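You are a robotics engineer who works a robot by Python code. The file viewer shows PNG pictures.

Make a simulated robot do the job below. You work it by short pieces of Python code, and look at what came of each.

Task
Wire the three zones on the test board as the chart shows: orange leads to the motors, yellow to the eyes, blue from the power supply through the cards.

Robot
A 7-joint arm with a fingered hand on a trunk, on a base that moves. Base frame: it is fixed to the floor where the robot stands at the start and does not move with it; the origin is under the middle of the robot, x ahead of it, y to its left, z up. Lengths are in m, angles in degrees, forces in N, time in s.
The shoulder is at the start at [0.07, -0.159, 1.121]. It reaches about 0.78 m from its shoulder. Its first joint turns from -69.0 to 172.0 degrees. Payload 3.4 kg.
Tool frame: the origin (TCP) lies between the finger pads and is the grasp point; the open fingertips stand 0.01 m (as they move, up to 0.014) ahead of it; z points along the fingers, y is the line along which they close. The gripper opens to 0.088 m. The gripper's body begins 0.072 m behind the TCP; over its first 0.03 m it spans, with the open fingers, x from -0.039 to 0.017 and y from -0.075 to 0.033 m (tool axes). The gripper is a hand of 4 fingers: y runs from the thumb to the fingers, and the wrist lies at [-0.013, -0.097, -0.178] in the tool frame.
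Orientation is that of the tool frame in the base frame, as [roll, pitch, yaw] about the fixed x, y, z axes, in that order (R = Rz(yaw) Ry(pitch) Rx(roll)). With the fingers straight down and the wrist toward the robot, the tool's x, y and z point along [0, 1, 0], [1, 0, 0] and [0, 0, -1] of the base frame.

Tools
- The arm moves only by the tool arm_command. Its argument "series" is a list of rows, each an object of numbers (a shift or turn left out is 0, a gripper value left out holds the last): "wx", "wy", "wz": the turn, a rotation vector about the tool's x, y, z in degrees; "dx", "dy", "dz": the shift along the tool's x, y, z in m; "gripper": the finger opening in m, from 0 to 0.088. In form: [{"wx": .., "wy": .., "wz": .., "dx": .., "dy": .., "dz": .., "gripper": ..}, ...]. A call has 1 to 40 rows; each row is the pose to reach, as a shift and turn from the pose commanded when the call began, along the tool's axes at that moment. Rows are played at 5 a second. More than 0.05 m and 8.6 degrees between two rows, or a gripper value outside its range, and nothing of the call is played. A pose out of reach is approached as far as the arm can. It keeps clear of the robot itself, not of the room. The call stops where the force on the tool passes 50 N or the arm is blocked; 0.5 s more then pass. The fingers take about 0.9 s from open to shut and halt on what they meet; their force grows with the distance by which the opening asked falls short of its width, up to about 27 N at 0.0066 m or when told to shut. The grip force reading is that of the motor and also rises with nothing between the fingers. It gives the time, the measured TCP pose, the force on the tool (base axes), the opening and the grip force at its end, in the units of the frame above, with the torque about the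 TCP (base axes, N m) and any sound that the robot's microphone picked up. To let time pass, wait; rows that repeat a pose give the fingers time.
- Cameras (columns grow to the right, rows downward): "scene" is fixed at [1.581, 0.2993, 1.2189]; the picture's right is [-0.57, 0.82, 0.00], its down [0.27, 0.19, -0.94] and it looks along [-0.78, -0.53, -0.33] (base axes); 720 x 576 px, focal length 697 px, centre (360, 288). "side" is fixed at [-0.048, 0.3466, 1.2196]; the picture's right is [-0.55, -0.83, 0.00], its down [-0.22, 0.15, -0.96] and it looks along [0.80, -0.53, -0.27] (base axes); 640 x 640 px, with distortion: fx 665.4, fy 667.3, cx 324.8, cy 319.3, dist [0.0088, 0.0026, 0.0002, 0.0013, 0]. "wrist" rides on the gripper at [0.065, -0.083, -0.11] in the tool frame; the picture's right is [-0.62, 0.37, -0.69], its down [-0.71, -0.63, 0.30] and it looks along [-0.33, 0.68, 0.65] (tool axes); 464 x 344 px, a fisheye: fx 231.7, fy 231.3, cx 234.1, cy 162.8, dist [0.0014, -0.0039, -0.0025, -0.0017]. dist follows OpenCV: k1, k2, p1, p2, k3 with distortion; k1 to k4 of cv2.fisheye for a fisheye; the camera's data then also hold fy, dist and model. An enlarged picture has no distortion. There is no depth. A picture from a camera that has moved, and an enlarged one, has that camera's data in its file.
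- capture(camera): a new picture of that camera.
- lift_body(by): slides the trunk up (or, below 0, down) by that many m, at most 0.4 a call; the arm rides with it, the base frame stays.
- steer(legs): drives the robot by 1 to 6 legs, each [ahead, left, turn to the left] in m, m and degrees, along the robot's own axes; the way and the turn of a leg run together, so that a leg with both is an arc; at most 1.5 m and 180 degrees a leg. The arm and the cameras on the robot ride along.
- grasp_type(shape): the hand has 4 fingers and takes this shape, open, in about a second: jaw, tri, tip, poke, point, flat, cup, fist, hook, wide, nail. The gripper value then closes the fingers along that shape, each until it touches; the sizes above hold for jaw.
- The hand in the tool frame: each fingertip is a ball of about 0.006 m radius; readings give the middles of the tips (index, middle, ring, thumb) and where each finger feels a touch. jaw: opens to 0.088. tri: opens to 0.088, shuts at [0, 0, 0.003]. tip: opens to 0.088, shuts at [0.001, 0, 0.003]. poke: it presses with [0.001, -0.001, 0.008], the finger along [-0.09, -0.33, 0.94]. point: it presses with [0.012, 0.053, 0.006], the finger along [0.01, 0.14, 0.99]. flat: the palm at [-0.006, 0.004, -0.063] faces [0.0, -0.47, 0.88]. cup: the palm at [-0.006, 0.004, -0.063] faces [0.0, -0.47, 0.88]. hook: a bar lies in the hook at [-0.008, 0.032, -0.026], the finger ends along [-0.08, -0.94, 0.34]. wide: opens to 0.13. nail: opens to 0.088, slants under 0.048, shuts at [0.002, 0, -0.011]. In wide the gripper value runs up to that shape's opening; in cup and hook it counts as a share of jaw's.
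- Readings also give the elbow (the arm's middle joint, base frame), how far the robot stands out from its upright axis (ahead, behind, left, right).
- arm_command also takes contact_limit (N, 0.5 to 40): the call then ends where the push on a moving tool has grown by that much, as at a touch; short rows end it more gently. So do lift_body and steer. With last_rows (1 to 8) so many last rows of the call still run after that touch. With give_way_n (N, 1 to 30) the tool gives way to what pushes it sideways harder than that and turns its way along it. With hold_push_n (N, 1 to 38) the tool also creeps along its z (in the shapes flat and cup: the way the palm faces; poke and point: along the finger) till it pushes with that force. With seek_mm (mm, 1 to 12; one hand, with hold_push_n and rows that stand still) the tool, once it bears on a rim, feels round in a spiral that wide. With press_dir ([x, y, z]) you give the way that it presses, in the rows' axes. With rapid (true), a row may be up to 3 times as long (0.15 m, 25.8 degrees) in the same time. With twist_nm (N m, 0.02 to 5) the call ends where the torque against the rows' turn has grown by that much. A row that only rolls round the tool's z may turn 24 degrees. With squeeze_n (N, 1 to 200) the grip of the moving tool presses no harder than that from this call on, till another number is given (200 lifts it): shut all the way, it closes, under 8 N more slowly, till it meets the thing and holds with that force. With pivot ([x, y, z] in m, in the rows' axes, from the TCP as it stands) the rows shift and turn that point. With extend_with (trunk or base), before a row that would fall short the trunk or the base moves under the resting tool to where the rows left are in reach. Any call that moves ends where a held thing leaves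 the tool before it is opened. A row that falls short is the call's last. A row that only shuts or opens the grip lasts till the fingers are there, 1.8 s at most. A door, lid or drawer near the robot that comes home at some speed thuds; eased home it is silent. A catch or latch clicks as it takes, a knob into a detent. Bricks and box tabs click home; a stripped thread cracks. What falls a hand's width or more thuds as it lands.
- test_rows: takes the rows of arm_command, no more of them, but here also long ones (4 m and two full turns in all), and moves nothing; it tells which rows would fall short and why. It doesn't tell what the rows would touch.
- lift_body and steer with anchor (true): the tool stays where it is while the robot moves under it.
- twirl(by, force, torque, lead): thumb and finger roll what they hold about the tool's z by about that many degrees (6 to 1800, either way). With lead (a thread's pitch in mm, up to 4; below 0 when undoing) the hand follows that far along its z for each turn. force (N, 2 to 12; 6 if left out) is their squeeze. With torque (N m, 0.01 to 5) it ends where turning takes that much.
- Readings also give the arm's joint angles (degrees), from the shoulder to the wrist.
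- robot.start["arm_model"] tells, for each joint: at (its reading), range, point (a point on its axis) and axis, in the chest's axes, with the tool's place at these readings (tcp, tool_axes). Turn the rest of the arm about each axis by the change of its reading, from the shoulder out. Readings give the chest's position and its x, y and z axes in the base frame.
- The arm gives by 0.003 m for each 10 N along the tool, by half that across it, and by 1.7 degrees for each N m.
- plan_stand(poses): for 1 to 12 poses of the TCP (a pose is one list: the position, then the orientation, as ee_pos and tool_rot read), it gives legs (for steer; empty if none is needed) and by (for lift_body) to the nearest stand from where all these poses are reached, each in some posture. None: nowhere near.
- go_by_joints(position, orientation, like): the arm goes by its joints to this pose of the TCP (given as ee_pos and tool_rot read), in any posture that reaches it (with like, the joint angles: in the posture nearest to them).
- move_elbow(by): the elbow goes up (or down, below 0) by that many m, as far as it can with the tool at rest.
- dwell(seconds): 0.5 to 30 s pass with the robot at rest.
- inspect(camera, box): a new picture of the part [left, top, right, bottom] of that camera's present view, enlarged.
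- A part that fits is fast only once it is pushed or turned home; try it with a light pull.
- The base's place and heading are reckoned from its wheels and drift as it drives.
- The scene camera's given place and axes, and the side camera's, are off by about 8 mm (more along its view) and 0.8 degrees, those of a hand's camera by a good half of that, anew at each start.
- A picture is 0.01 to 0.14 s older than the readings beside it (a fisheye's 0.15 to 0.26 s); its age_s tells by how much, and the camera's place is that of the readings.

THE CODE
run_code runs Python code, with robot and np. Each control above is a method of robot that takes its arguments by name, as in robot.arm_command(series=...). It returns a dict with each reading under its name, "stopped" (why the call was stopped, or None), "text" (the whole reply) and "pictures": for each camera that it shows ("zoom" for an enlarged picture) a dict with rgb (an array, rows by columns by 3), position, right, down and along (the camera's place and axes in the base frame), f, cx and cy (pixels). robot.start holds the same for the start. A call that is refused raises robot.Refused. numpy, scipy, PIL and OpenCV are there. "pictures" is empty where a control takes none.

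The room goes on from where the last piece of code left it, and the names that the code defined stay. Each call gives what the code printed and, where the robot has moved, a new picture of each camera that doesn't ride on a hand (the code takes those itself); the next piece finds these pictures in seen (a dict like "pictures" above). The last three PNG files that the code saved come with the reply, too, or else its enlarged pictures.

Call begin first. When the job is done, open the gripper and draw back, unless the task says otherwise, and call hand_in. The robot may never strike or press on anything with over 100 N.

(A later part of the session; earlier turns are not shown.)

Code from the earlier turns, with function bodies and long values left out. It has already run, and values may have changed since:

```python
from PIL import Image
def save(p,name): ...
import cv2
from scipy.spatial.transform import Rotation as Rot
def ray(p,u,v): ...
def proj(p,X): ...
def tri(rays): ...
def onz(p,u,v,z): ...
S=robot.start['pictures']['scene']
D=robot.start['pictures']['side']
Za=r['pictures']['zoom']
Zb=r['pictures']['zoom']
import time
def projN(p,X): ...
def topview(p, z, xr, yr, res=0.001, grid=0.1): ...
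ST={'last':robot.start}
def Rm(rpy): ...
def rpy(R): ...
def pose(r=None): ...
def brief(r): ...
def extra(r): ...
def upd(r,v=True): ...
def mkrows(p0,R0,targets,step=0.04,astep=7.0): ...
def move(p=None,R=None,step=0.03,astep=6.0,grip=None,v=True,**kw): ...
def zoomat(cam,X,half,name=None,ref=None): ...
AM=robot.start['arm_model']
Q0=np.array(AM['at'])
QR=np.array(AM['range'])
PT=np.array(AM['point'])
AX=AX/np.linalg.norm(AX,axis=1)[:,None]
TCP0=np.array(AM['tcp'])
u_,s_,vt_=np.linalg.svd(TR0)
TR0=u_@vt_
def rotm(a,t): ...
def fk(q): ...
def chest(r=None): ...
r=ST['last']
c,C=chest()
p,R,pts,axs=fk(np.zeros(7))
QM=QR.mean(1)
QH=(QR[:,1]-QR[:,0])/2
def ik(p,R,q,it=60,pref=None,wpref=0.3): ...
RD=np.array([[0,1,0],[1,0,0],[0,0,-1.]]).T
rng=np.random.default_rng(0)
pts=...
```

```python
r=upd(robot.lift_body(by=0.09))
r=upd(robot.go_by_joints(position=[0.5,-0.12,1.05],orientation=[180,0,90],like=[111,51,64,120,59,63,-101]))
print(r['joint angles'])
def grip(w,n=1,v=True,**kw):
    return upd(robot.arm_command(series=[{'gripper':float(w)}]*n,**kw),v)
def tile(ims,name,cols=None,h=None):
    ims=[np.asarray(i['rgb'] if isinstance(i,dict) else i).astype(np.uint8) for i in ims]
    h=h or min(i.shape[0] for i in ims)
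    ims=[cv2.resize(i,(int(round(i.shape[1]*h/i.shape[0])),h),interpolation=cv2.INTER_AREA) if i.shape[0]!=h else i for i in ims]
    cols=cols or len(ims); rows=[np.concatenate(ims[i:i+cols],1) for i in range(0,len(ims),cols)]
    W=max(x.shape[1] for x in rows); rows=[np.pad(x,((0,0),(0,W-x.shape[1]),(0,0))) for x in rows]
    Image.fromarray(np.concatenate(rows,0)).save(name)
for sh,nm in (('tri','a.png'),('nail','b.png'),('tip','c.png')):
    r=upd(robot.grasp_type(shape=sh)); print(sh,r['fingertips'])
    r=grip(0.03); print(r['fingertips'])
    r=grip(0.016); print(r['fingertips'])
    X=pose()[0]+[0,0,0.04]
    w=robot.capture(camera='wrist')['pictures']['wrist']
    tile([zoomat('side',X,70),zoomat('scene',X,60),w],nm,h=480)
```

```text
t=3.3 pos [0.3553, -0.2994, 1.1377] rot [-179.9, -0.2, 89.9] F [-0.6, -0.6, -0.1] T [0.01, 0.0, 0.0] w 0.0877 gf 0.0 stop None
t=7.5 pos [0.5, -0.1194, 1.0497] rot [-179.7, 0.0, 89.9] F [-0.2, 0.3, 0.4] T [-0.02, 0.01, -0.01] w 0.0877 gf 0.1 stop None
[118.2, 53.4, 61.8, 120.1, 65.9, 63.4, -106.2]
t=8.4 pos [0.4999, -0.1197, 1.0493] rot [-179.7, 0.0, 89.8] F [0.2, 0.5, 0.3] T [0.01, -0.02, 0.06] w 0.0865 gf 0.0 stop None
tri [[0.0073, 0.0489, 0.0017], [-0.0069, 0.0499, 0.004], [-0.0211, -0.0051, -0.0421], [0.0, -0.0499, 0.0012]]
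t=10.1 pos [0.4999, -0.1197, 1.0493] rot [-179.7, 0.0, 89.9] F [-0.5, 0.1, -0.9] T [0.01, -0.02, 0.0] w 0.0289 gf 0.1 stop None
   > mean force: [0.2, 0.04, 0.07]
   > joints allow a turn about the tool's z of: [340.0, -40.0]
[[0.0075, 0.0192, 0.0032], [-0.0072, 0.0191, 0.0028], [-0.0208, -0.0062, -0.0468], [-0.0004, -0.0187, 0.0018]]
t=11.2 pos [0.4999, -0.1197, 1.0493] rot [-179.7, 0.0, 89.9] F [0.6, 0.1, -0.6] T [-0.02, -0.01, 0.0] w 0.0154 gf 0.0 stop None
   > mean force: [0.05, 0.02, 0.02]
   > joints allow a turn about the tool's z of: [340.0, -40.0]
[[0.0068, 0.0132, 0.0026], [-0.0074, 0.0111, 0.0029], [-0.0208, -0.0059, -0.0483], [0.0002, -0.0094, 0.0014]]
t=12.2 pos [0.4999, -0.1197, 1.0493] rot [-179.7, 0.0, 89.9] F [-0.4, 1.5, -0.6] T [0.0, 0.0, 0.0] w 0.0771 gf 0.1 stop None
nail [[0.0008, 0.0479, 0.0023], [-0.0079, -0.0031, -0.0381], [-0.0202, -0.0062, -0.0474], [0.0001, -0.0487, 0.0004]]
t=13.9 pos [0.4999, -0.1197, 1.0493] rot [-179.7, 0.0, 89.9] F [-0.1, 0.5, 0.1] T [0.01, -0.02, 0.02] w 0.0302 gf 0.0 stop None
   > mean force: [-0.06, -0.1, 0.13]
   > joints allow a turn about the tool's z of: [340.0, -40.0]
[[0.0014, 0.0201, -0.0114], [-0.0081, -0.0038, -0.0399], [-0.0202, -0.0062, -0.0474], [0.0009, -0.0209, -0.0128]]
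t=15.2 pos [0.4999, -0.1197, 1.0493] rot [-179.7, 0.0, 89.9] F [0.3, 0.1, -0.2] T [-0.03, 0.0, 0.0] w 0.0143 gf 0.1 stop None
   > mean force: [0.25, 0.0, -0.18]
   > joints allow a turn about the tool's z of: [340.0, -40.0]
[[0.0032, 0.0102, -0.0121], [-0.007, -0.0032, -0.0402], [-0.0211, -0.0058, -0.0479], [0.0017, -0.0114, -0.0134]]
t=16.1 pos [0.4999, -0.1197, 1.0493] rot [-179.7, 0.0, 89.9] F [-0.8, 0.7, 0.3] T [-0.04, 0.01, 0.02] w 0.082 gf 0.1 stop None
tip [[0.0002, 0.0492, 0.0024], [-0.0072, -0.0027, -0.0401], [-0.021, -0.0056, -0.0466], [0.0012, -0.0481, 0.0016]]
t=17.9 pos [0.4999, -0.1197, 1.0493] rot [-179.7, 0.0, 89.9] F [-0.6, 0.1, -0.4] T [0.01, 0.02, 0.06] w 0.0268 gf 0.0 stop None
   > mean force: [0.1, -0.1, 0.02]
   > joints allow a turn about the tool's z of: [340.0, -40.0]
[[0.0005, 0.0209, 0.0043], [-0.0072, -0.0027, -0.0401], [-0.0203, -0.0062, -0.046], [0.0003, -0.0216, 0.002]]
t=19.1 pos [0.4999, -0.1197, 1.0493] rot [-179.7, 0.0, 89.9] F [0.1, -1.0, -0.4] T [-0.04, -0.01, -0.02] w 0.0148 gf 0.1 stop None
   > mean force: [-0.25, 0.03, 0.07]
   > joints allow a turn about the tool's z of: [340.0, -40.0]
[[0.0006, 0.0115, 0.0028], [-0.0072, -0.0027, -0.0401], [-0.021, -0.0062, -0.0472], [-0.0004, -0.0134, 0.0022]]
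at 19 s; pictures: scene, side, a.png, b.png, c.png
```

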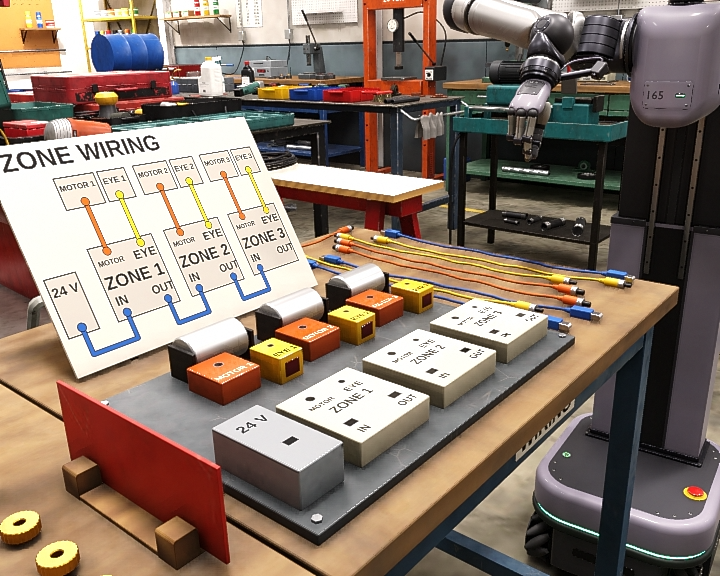

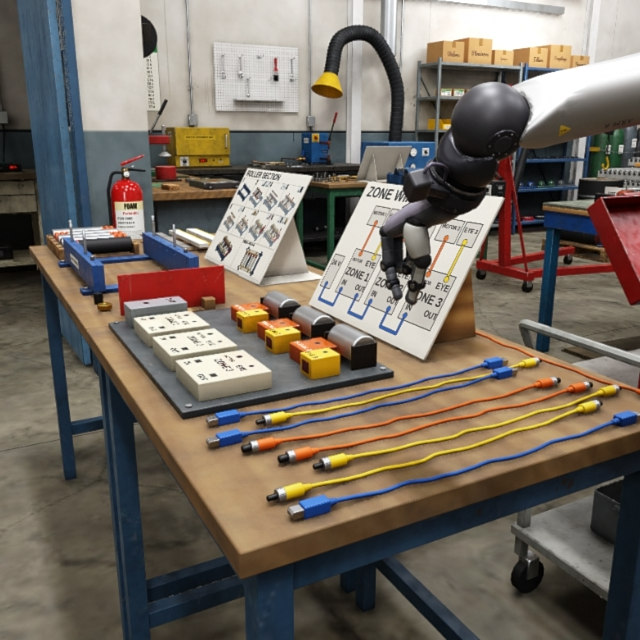

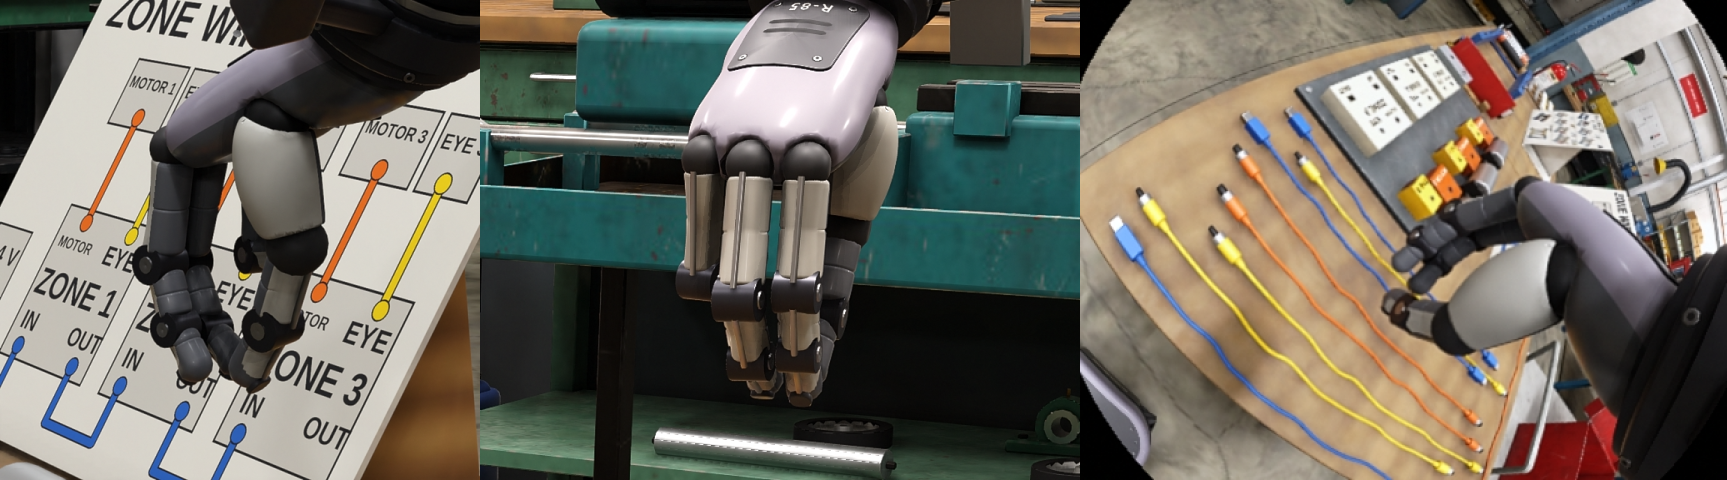

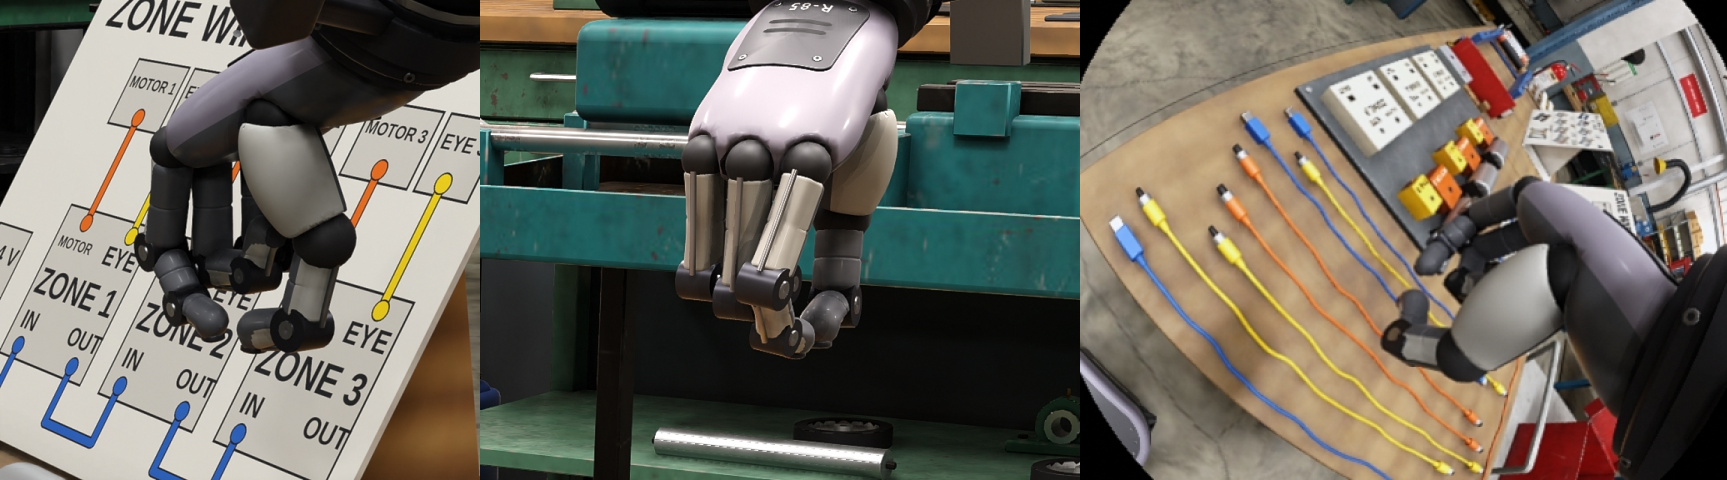

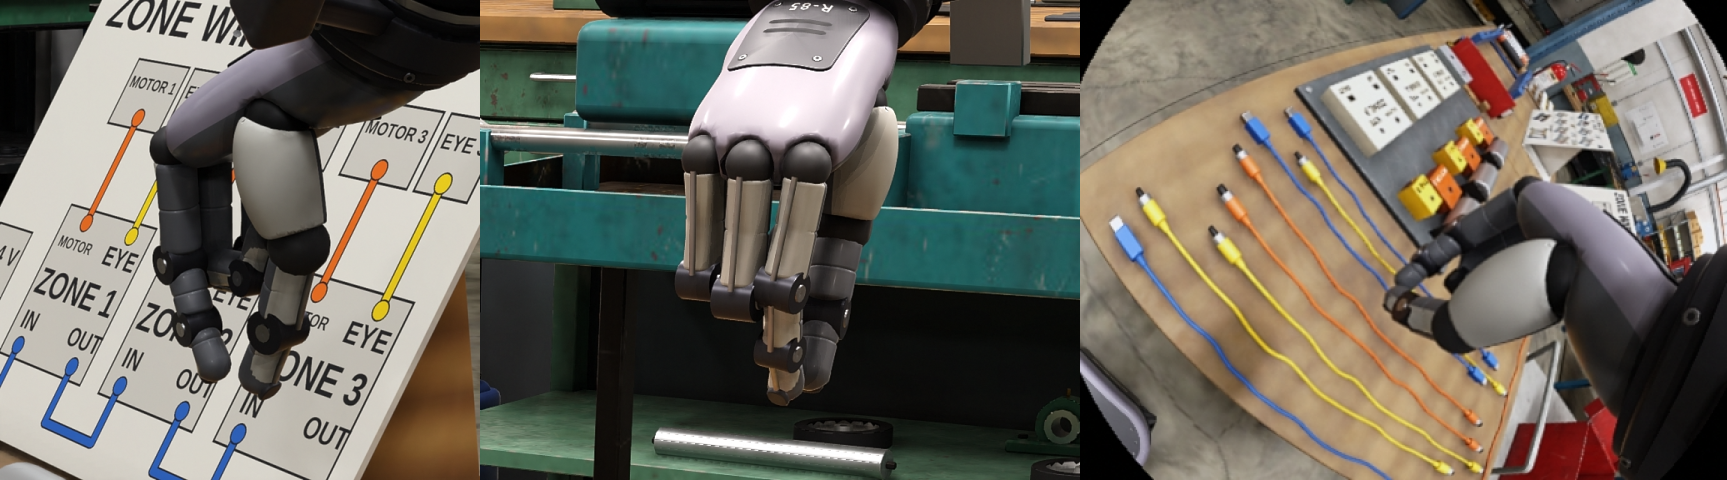

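```python
t0=time.time()
pixS={'PS':(290,440),'1IN':(351,422),'1OUT':(394,395),'1M':(310,399),'1E':(341,381),'2IN':(432,371),'2OUT':(465,350),'2M':(391,353),'2E':(416,340),
'3IN':(494,332),'3OUT':(521,315),'3M':(455,318),'3E':(475,307),'M1':(218,364),'E1':(270,346),'M2':(303,327),'E2':(346,311),'M3':(370,297),'E3':(407,284)}
# side pixels read from the enlarged pictures
zA={'PS':(154,161),'1IN':(175,213),'1OUT':(207,243),'1M':(289,203),'1E':(317,224),'2IN':(243,277),'2OUT':(285,315),'2M':(371,266),'2E':(403,291),'3IN':(330,357),'3OUT':(382,404),'3M':(469,342),'3E':(510,373)}
zB={'M1':(111,207),'E1':(123,224),'M2':(210,263),'E2':(228,286),'M3':(328,330),'E3':(354,360)}
SK={}
for k,uv in pixS.items():
    rr=ray(Za,*zA[k]) if k in zA else ray(Zb,*zB[k])
    X,e=tri([ray(S,*uv),rr]); SK[k]=X; print(k,X,np.round(e,4))
def zoomray(cam,X,half):
    return zoomat(cam,X,half)
ims=[]
for k in ['PS','1IN','1OUT','1M','1E','M1']:
    u,v=pixS[k]; ims.append(robot.inspect(camera='scene',box=[u-20,v-16,u+20,v+16])['pictures']['zoom'])
tile(ims,'a.png',cols=3,h=400)
print({k:v for k,v in ims[0].items() if k!='rgb'})
print(time.time()-t0)
```

```text
PS [ 1.1858 -0.0482  0.9016] [0.0058 0.0058]
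1IN [ 1.1146 -0.0346  0.8892] [0.0057 0.0057]
1OUT [ 1.0479 -0.0285  0.8895] [0.0054 0.0054]
1M [ 1.0998 -0.0947  0.8887] [0.006 0.006]
1E [ 1.0514 -0.0914  0.8888] [0.0056 0.0056]
2IN [ 0.98   -0.0225  0.8898] [0.0049 0.0049]
2OUT [ 0.9115 -0.0171  0.8898] [0.0046 0.0046]
2M [ 0.9639 -0.0841  0.889 ] [0.005 0.005]
2E [ 0.9157 -0.0793  0.8891] [0.0052 0.0052]
3IN [ 0.8442 -0.0113  0.8897] [0.0044 0.0044]
3OUT [ 0.7745 -0.005   0.8904] [0.0043 0.0043]
3M [ 0.8285 -0.072   0.8895] [0.0046 0.0046]
3E [ 0.7794 -0.0675  0.89  ] [0.0046 0.0046]
M1 [ 1.0909 -0.2314  0.8874] [0.0066 0.0066]
E1 [ 1.031  -0.2077  0.8934] [0.007 0.007]
M2 [ 0.9548 -0.22    0.8875] [0.0064 0.0064]
E2 [ 0.8946 -0.1963  0.8941] [0.0056 0.0056]
M3 [ 0.82   -0.2085  0.8884] [0.0056 0.0056]
E3 [ 0.76   -0.1841  0.8947] [0.0051 0.0051]
{'position': array([1.581 , 0.2993, 1.2189]), 'right': array([-0.5655,  0.8248,  0.    ]), 'down': array([ 0.2742,  0.188 , -0.9431]), 'along': array([-0.7778, -0.5333, -0.3325]), 'f': 11147.9, 'cx': 1480.0, 'cy': -2144.0, 'age_s': 0.089}
6.5168633460998535
at 19 s; pictures: a.png
```

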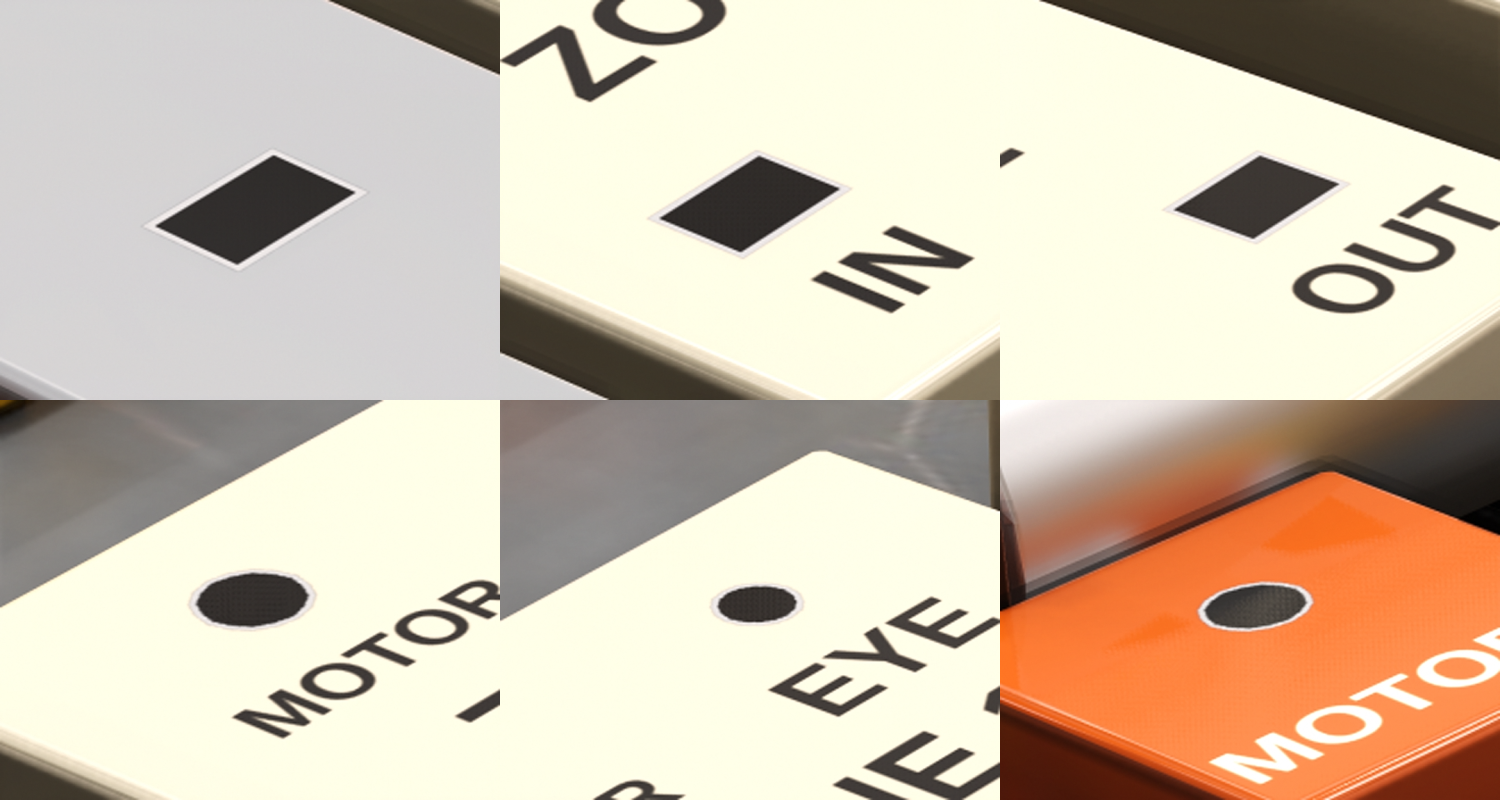

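```python
DN=np.array([0,0,-1.])
def hv(deg): return np.array([np.cos(np.radians(deg)),np.sin(np.radians(deg)),0.])
def pickR(adeg,t=45):
    a=hv(adeg); t=np.radians(t); z=DN*np.cos(t)+a*np.sin(t); x=DN*np.sin(t)-a*np.cos(t); return np.array([x,np.cross(z,x),z]).T
def insR(hdeg,t=45):
    h=hv(hdeg); t=np.radians(t); z=DN*np.sin(t)+h*np.cos(t); x=-DN*np.cos(t)+h*np.sin(t); return np.array([x,np.cross(z,x),z]).T
def Rz(d): return rotm(np.array([0,0,1.]),np.radians(d))
SEEDS=[[111,51,64,120,59,63,-101],[60,40,30,70,60,40,-60],[60,50,30,70,-40,-50,60],[70,60,60,60,0,70,0],[70,60,60,60,100,70,-100]]
def best_ik(p,R,stand,zc=1.21,seeds=SEEDS,it=35):
    C=Rz(stand[2]); c=np.array([stand[0],stand[1],zc]); best=None
    for s in seeds:
        q,e,ea,pts=ik(C.T@(p-c),C.T@R,s,it)
        if e<0.002 and ea<1:
            m=np.minimum(q-QR[:,0],QR[:,1]-q).min(); el=(c+C@pts[3])
            if el[2]<0.98: continue
            if best is None or m>best[0]: best=(m,q,el)
            if m>25: break
    return best
tests={'pickfar.68':([0.68,-0.45,0.858],pickR(-95)),'pickfar.5':([0.5,-0.49,0.858],pickR(-95)),'picknear.46':([0.46,0.02,0.858],pickR(85)),'picknear.62':([0.62,0.0,0.858],pickR(85)),
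'PS-':(SK['PS']+[0,0,0.025],insR(-95)),'PS+':(SK['PS']+[0,0,0.025],insR(85)),'3IN-':(SK['3IN']+[0,0,0.025],insR(-95)),'3IN+':(SK['3IN']+[0,0,0.025],insR(85)),
'M1h-30':(SK['M1']+[0,0,0.025],insR(-30)),'M1h-90':(SK['M1']+[0,0,0.025],insR(-95)),'E3h-60':(SK['E3']+[0,0,0.025],insR(-60)),'3Eh-60':(SK['3E']+[0,0,0.025],insR(-60))}
t0=time.time()
for stand in [(0.7,0.33,-30),(0.8,0.33,-50),(0.9,0.33,-70),(0.95,0.35,-95),(0.7,0.28,-30),(0.8,0.28,-50)]:
  for zc in (1.21,1.1):
    out=[]
    for k,(p,R) in tests.items():
        b=best_ik(np.array(p),R,stand,zc); out.append('%s:%s'%(k,'--' if b is None else int(b[0])))
    print(stand,zc,' '.join(out))
print(time.time()-t0)
```

```text
(0.7, 0.33, -30) 1.21 pickfar.68:50 pickfar.5:-- picknear.46:30 picknear.62:29 PS-:-- PS+:41 3IN-:21 3IN+:27 M1h-30:42 M1h-90:-- E3h-60:7 3Eh-60:--
(0.7, 0.33, -30) 1.1 pickfar.68:43 pickfar.5:-- picknear.46:19 picknear.62:16 PS-:-- PS+:39 3IN-:11 3IN+:17 M1h-30:37 M1h-90:-- E3h-60:-- 3Eh-60:--
(0.8, 0.33, -50) 1.21 pickfar.68:34 pickfar.5:-- picknear.46:25 picknear.62:33 PS-:-- PS+:31 3IN-:14 3IN+:30 M1h-30:42 M1h-90:-- E3h-60:7 3Eh-60:--
(0.8, 0.33, -50) 1.1 pickfar.68:49 pickfar.5:-- picknear.46:27 picknear.62:20 PS-:-- PS+:31 3IN-:3 3IN+:20 M1h-30:39 M1h-90:12 E3h-60:-- 3Eh-60:--
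(0.9, 0.33, -70) 1.21 pickfar.68:-- pickfar.5:-- picknear.46:54 picknear.62:29 PS-:-- PS+:37 3IN-:8 3IN+:38 M1h-30:47 M1h-90:9 E3h-60:12 3Eh-60:--
(0.9, 0.33, -70) 1.1 pickfar.68:9 pickfar.5:-- picknear.46:42 picknear.62:27 PS-:-- PS+:25 3IN-:-- 3IN+:25 M1h-30:37 M1h-90:10 E3h-60:1 3Eh-60:--
(0.95, 0.35, -95) 1.21 pickfar.68:-- pickfar.5:-- picknear.46:29 picknear.62:26 PS-:-- PS+:-- 3IN-:16 3IN+:39 M1h-30:27 M1h-90:-- E3h-60:29 3Eh-60:7
(0.95, 0.35, -95) 1.1 pickfar.68:-- pickfar.5:-- picknear.46:26 picknear.62:30 PS-:-- PS+:8 3IN-:4 3IN+:38 M1h-30:30 M1h-90:-- E3h-60:20 3Eh-60:--
(0.7, 0.28, -30) 1.21 pickfar.68:34 pickfar.5:-- picknear.46:23 picknear.62:20 PS-:-- PS+:43 3IN-:21 3IN+:17 M1h-30:35 M1h-90:-- E3h-60:0 3Eh-60:--
(0.7, 0.28, -30) 1.1 pickfar.68:43 pickfar.5:39 picknear.46:9 picknear.62:5 PS-:-- PS+:39 3IN-:10 3IN+:6 M1h-30:31 M1h-90:8 E3h-60:-- 3Eh-60:--
(0.8, 0.28, -50) 1.21 pickfar.68:61 pickfar.5:-- picknear.46:30 picknear.62:23 PS-:-- PS+:34 3IN-:13 3IN+:19 M1h-30:34 M1h-90:13 E3h-60:0 3Eh-60:--
(0.8, 0.28, -50) 1.1 pickfar.68:35 pickfar.5:-- picknear.46:17 picknear.62:9 PS-:-- PS+:32 3IN-:1 3IN+:8 M1h-30:32 M1h-90:12 E3h-60:-- 3Eh-60:--
8.684012413024902
at 19 s; pictures: none, as the robot has not moved
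```

```python
def cap():
    r=robot.capture(camera='wrist'); return r['pictures']['wrist']
r=move([0.5,-0.02,1.05],Rz(60)@RD); print(r['joint angles'])
w1=cap()
r=move([0.5,-0.40,1.02],Rz(-10)@RD); print(r['joint angles'])
robot.dwell(seconds=0.5)
w2=cap()
tile([w1,w2],'a.png',h=688)
z=robot.inspect(camera='wrist',box=[100,60,360,253])['pictures']['zoom']; save(z,'b.png'); print({k:v for k,v in z.items() if k!='rgb'},z['rgb'].shape)
print({k:v for k,v in w2.items() if k!='rgb'})
```

```text
t=23.3 pos [0.5001, -0.0186, 1.051] rot [179.9, 0.2, 150.3] F [-0.4, -0.2, 0.3] T [-0.05, -0.02, 0.01] w 0.0172 gf 0.2 stop None
   > joints allow a turn about the tool's z of: [100.0, -150.0]
[145.8, 2.6, 11.0, 104.9, 50.4, -27.4, -97.0]
t=26.4 pos [0.4988, -0.4004, 1.0173] rot [179.9, -0.2, 79.7] F [1.7, -0.5, 0.2] T [-0.02, -0.01, 0.02] w 0.0172 gf 0.0 stop None
   > joints allow a turn about the tool's z of: [30.0, -120.0]
[148.3, 25.7, -26.2, 101.6, 63.9, -11.5, -87.4]
{'position': array([ 0.4288, -0.3223,  1.128 ]), 'right': array([ 0.2529, -0.676 ,  0.6921]), 'down': array([-0.7454, -0.5922, -0.3062]), 'along': array([ 0.6169, -0.4385, -0.6536]), 'f': 339.8, 'cx': 241.2, 'cy': 244.9, 'age_s': 0.214} (464, 464, 3)
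{'position': array([ 0.4288, -0.3223,  1.128 ]), 'right': array([ 0.2529, -0.676 ,  0.6921]), 'down': array([-0.7454, -0.5922, -0.3062]), 'along': array([ 0.6169, -0.4385, -0.6536]), 'f': 231.7, 'cx': 234.1, 'cy': 162.8, 'fy': 231.3, 'dist': array([ 0.0014, -0.0039, -0.0025, -0.0017]), 'model': 'fisheye', 'age_s': 0.214}
at 27 s; pictures: scene, side, a.png, b.png
```

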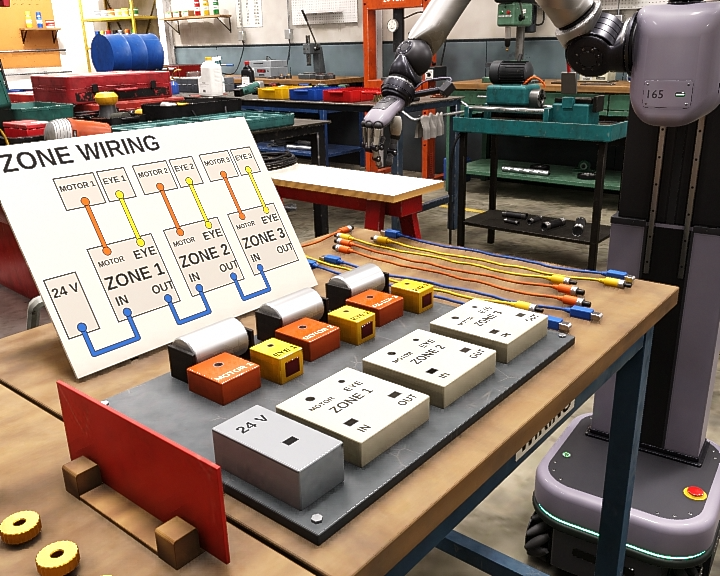

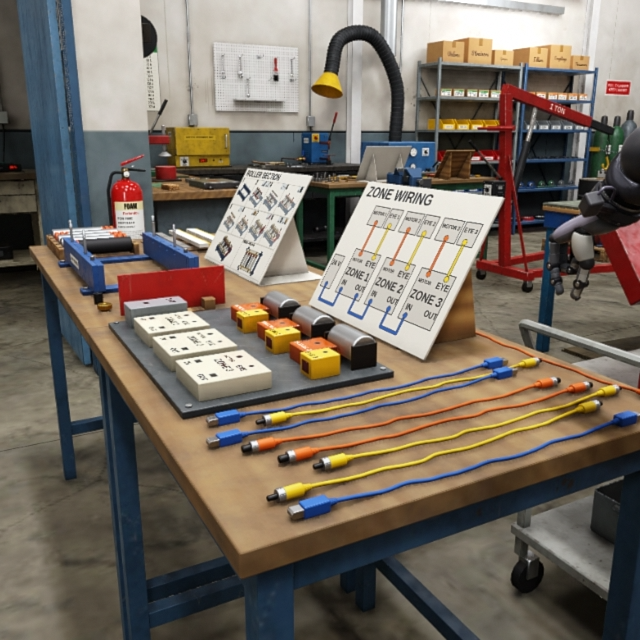

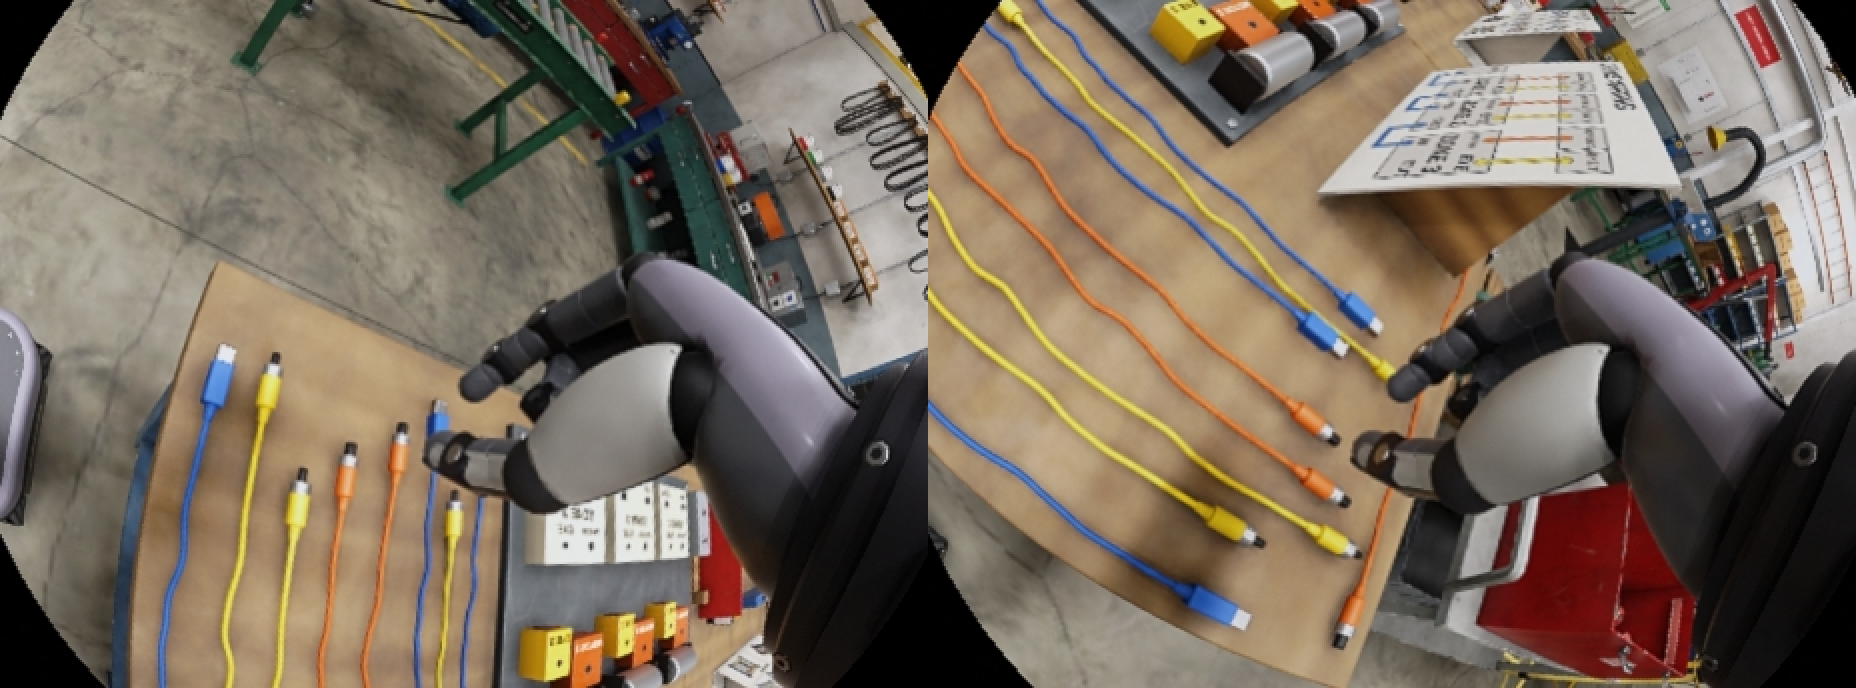

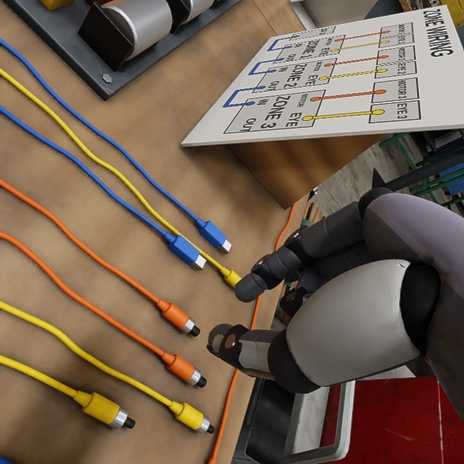

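```python
r=upd(robot.go_by_joints(position=[0.48,-0.2,1.08],orientation=[180,0,90],like=[111,51,64,120,59,63,-101]))
print(r['joint angles'],r['elbow'])
r=upd(robot.steer(legs=[[0,0.50,0],[0.68,0,0]]))
print(r['text'])
save(cap(),'a.png')
```

```text
t=29.6 pos [0.4799, -0.1999, 1.0797] rot [-179.9, -0.2, 90.1] F [0.3, -0.5, -0.8] T [0.01, -0.01, 0.02] w 0.0173 gf 0.1 stop None
[124.1, 71.1, 61.1, 123.7, 70.4, 64.6, -122.8] [0.1734, -0.4151, 1.2675]
t=36.1 pos [1.1788, 0.3201, 1.0804] rot [-179.9, -0.2, 90.8] F [0.2, 0.1, -0.1] T [-0.01, -0.01, -0.03] w 0.0173 gf 0.1 stop None
time_s: 36.1
ee_pos: [1.1788, 0.3201, 1.0804]
tool_rot: [-179.9, -0.2, 90.8]
contact_force: [0.2, 0.1, -0.1]
torque: [-0.01, -0.01, -0.03]
gripper_width: 0.0173
gripper_force: 0.1
shape: tip
fingertips: [[-0.0002, 0.0141, 0.0031], [-0.0072, -0.0027, -0.0401], [-0.021, -0.0062, -0.0472], [-0.0003, -0.0145, 0.0023]]
joint angles: [124.2, 71.1, 61.0, 123.7, 70.6, 64.7, -122.9]
elbow: [0.8728, 0.1004, 1.2674]
trunk travel left (down, up): [-0.837, 0.003]
robot x, y, heading: [0.6973, 0.5161, 0.6]
stands out: [0.516, 0.244, 0.241, 0.487]
chest position: [0.6962, 0.5121, 1.214]
chest axes: [[0.9999, 0.0128, 0.0003], [-0.0128, 0.9999, 0.0015], [-0.0003, -0.0015, 1.0]]
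at 36 s; pictures: scene, side, a.png
```

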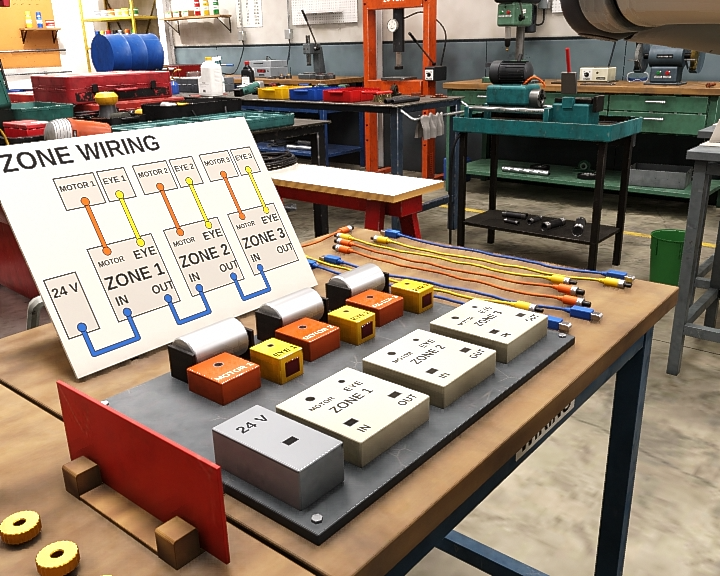

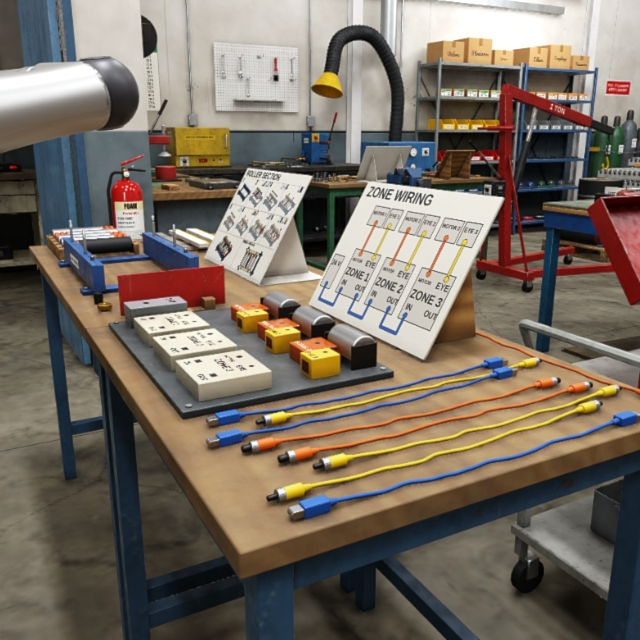

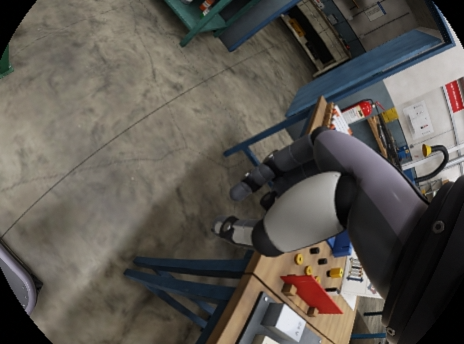

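```python
def base(): return np.array(ST['last']['robot x, y, heading'],float)
def drive(x,y,hd=None,**kw):
    b=base(); legs=[]
    hd=b[2] if hd is None else hd
    if abs(hd-b[2])>1.5: legs.append([0,0,float(hd-b[2])]); h=hd
    else: h=b[2]
    d=Rz(h).T@np.array([x-b[0],y-b[1],0])
    if np.linalg.norm(d)>0.005: legs.append([float(d[0]),float(d[1]),0])
    if not legs: return ST['last']
    r=upd(robot.steer(legs=legs,**kw)); print('base',r['robot x, y, heading'],r['stands out']); return r
r=drive(0.76,0.40,-40)
save(cap(),'a.png')
```

```text
t=39.7 pos [0.9942, -0.0683, 1.079] rot [-179.6, -0.2, 49.9] F [-0.2, -0.6, -0.1] T [0.01, -0.01, -0.01] w 0.0173 gf 0.0 stop None
base [0.7563, 0.3938, -40.2] [0.518, 0.253, 0.264, 0.488]
at 40 s; pictures: scene, side, a.png
```

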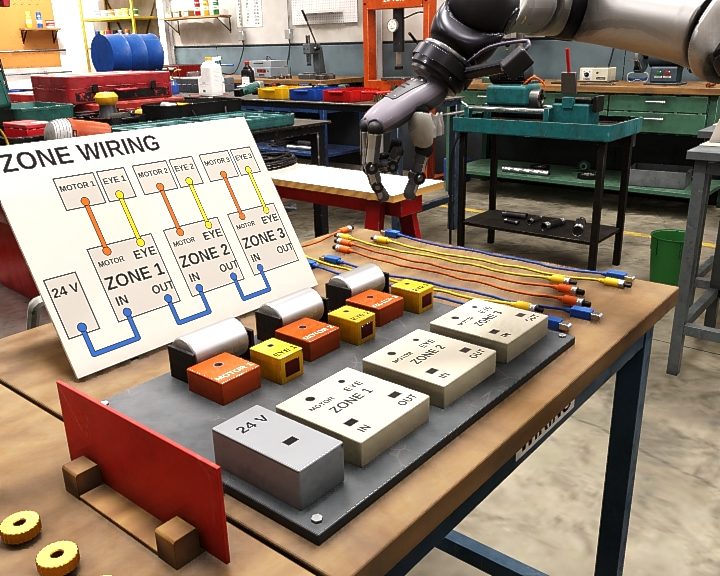

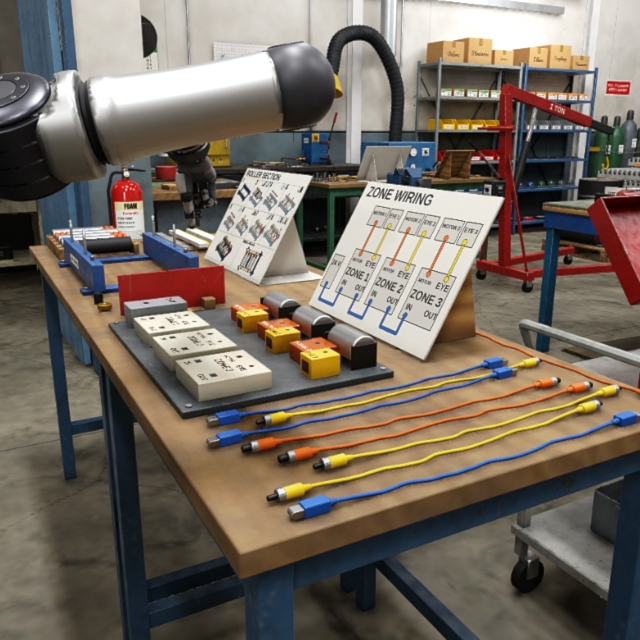

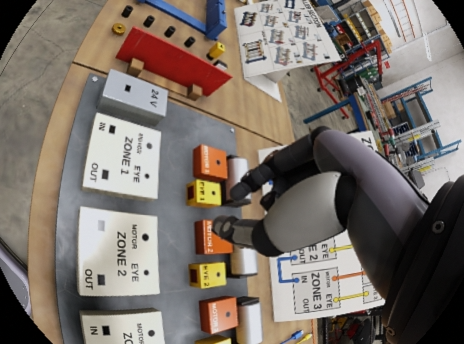

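```python
def settle(p,R,tol=0.0007,n=2):
    for i in range(n):
        p0,R0=pose()
        if np.linalg.norm(p-p0)<tol and np.degrees(np.linalg.norm(Rot.from_matrix(R0.T@R).as_rotvec()))<0.4: break
        move(p,R,v=False)
def rest(t=0.5):
    return upd(robot.dwell(seconds=t),False)
def wzoom(box): return robot.inspect(camera='wrist',box=[float(b) for b in box])['pictures']['zoom']
CAL=[]
def calshot():
    r=rest(0.6); w=cap(); CAL.append(dict(r=r,w=w)); return w
calshot()
plan=[([1.0,-0.10,1.0],RD,-40),([0.88,-0.10,0.98],RD,-40),([0.86,-0.13,1.0],RD,-75),([0.80,-0.16,1.0],RD,-100),([0.95,-0.13,1.0],RD,-10),([0.95,-0.05,1.0],RD,20),([1.1,-0.1,1.0],RD,-25)]
for p,R,yaw in plan:
    r=move(p,Rz(yaw)@R); print(r['joint angles']); calshot()
tile([c['w'] for c in CAL],'a.png',cols=4)
```

```text
t=41.4 pos [0.9977, -0.1005, 0.9997] rot [179.9, -0.1, 49.9] F [-0.2, -0.4, -0.4] T [0.0, 0.01, -0.03] w 0.0173 gf 0.0 stop None
   > joints allow a turn about the tool's z of: [320.0, -30.0]
[115.1, 69.4, 54.4, 117.0, 59.9, 52.0, -120.4]
t=43.3 pos [0.8814, -0.1, 0.9812] rot [179.8, -0.1, 49.9] F [-0.5, 0.4, -0.3] T [0.0, 0.02, 0.0] w 0.0173 gf 0.1 stop None
   > joints allow a turn about the tool's z of: [330.0, -10.0]
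[118.8, 99.9, 52.1, 129.6, 57.6, 55.1, -140.4]
t=45.7 pos [0.8614, -0.1294, 0.9998] rot [-179.9, -0.1, 15.3] F [-1.6, 0.0, 0.2] T [-0.01, -0.03, 0.01] w 0.0173 gf 0.2 stop None
   > joints allow a turn about the tool's z of: [300.0, -40.0]
[121.1, 93.9, 52.2, 129.9, 48.2, 75.8, -102.8]
t=47.7 pos [0.8013, -0.1604, 0.9996] rot [-179.9, 0.1, -10.1] F [-1.0, -0.1, 0.8] T [-0.01, 0.0, 0.01] w 0.0173 gf 0.1 stop None
   > joints allow a turn about the tool's z of: [280.0, -60.0]
[121.8, 97.6, 52.8, 126.3, 46.5, 88.4, -88.8]
t=51.7 pos [0.9319, -0.1346, 0.9998] rot [-180.0, 0.3, 70.9] F [0.4, 0.1, -0.5] T [0.0, -0.01, 0.01] w 0.0173 gf 0.0 stop None
   > out of reach, approached as far as the arm can: row 15 (row 15: joint 7 at its end (1 is at the shoulder); short by 0.006 m and 4.0 degrees)
   > joints allow a turn about the tool's z of: [350.0, 0.0]
[120.9, 85.2, 51.1, 112.2, 84.4, 44.7, -172.7]
t=52.8 pos [0.9331, -0.1326, 0.9999] rot [180.0, 0.3, 70.7] F [-0.5, -0.6, 0.1] T [-0.02, -0.02, -0.02] w 0.0173 gf 0.2 stop None
   > out of reach, approached as far as the arm can: row 1 (row 1: joint 7 at its end (1 is at the shoulder); short by 0.011 m and 5.0 degrees)
   > joints allow a turn about the tool's z of: [350.0, 0.0]
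[120.8, 85.2, 51.0, 112.4, 84.1, 44.7, -172.3]
t=55.1 pos [1.1022, -0.1003, 0.9997] rot [179.8, 0.1, 64.9] F [0.8, -0.6, -0.2] T [0.02, 0.0, -0.03] w 0.0173 gf 0.1 stop None
   > joints allow a turn about the tool's z of: [140.0, -10.0]
[111.8, 48.0, 53.6, 96.0, 77.6, 37.8, -138.4]
at 56 s; pictures: scene, side, a.png
```

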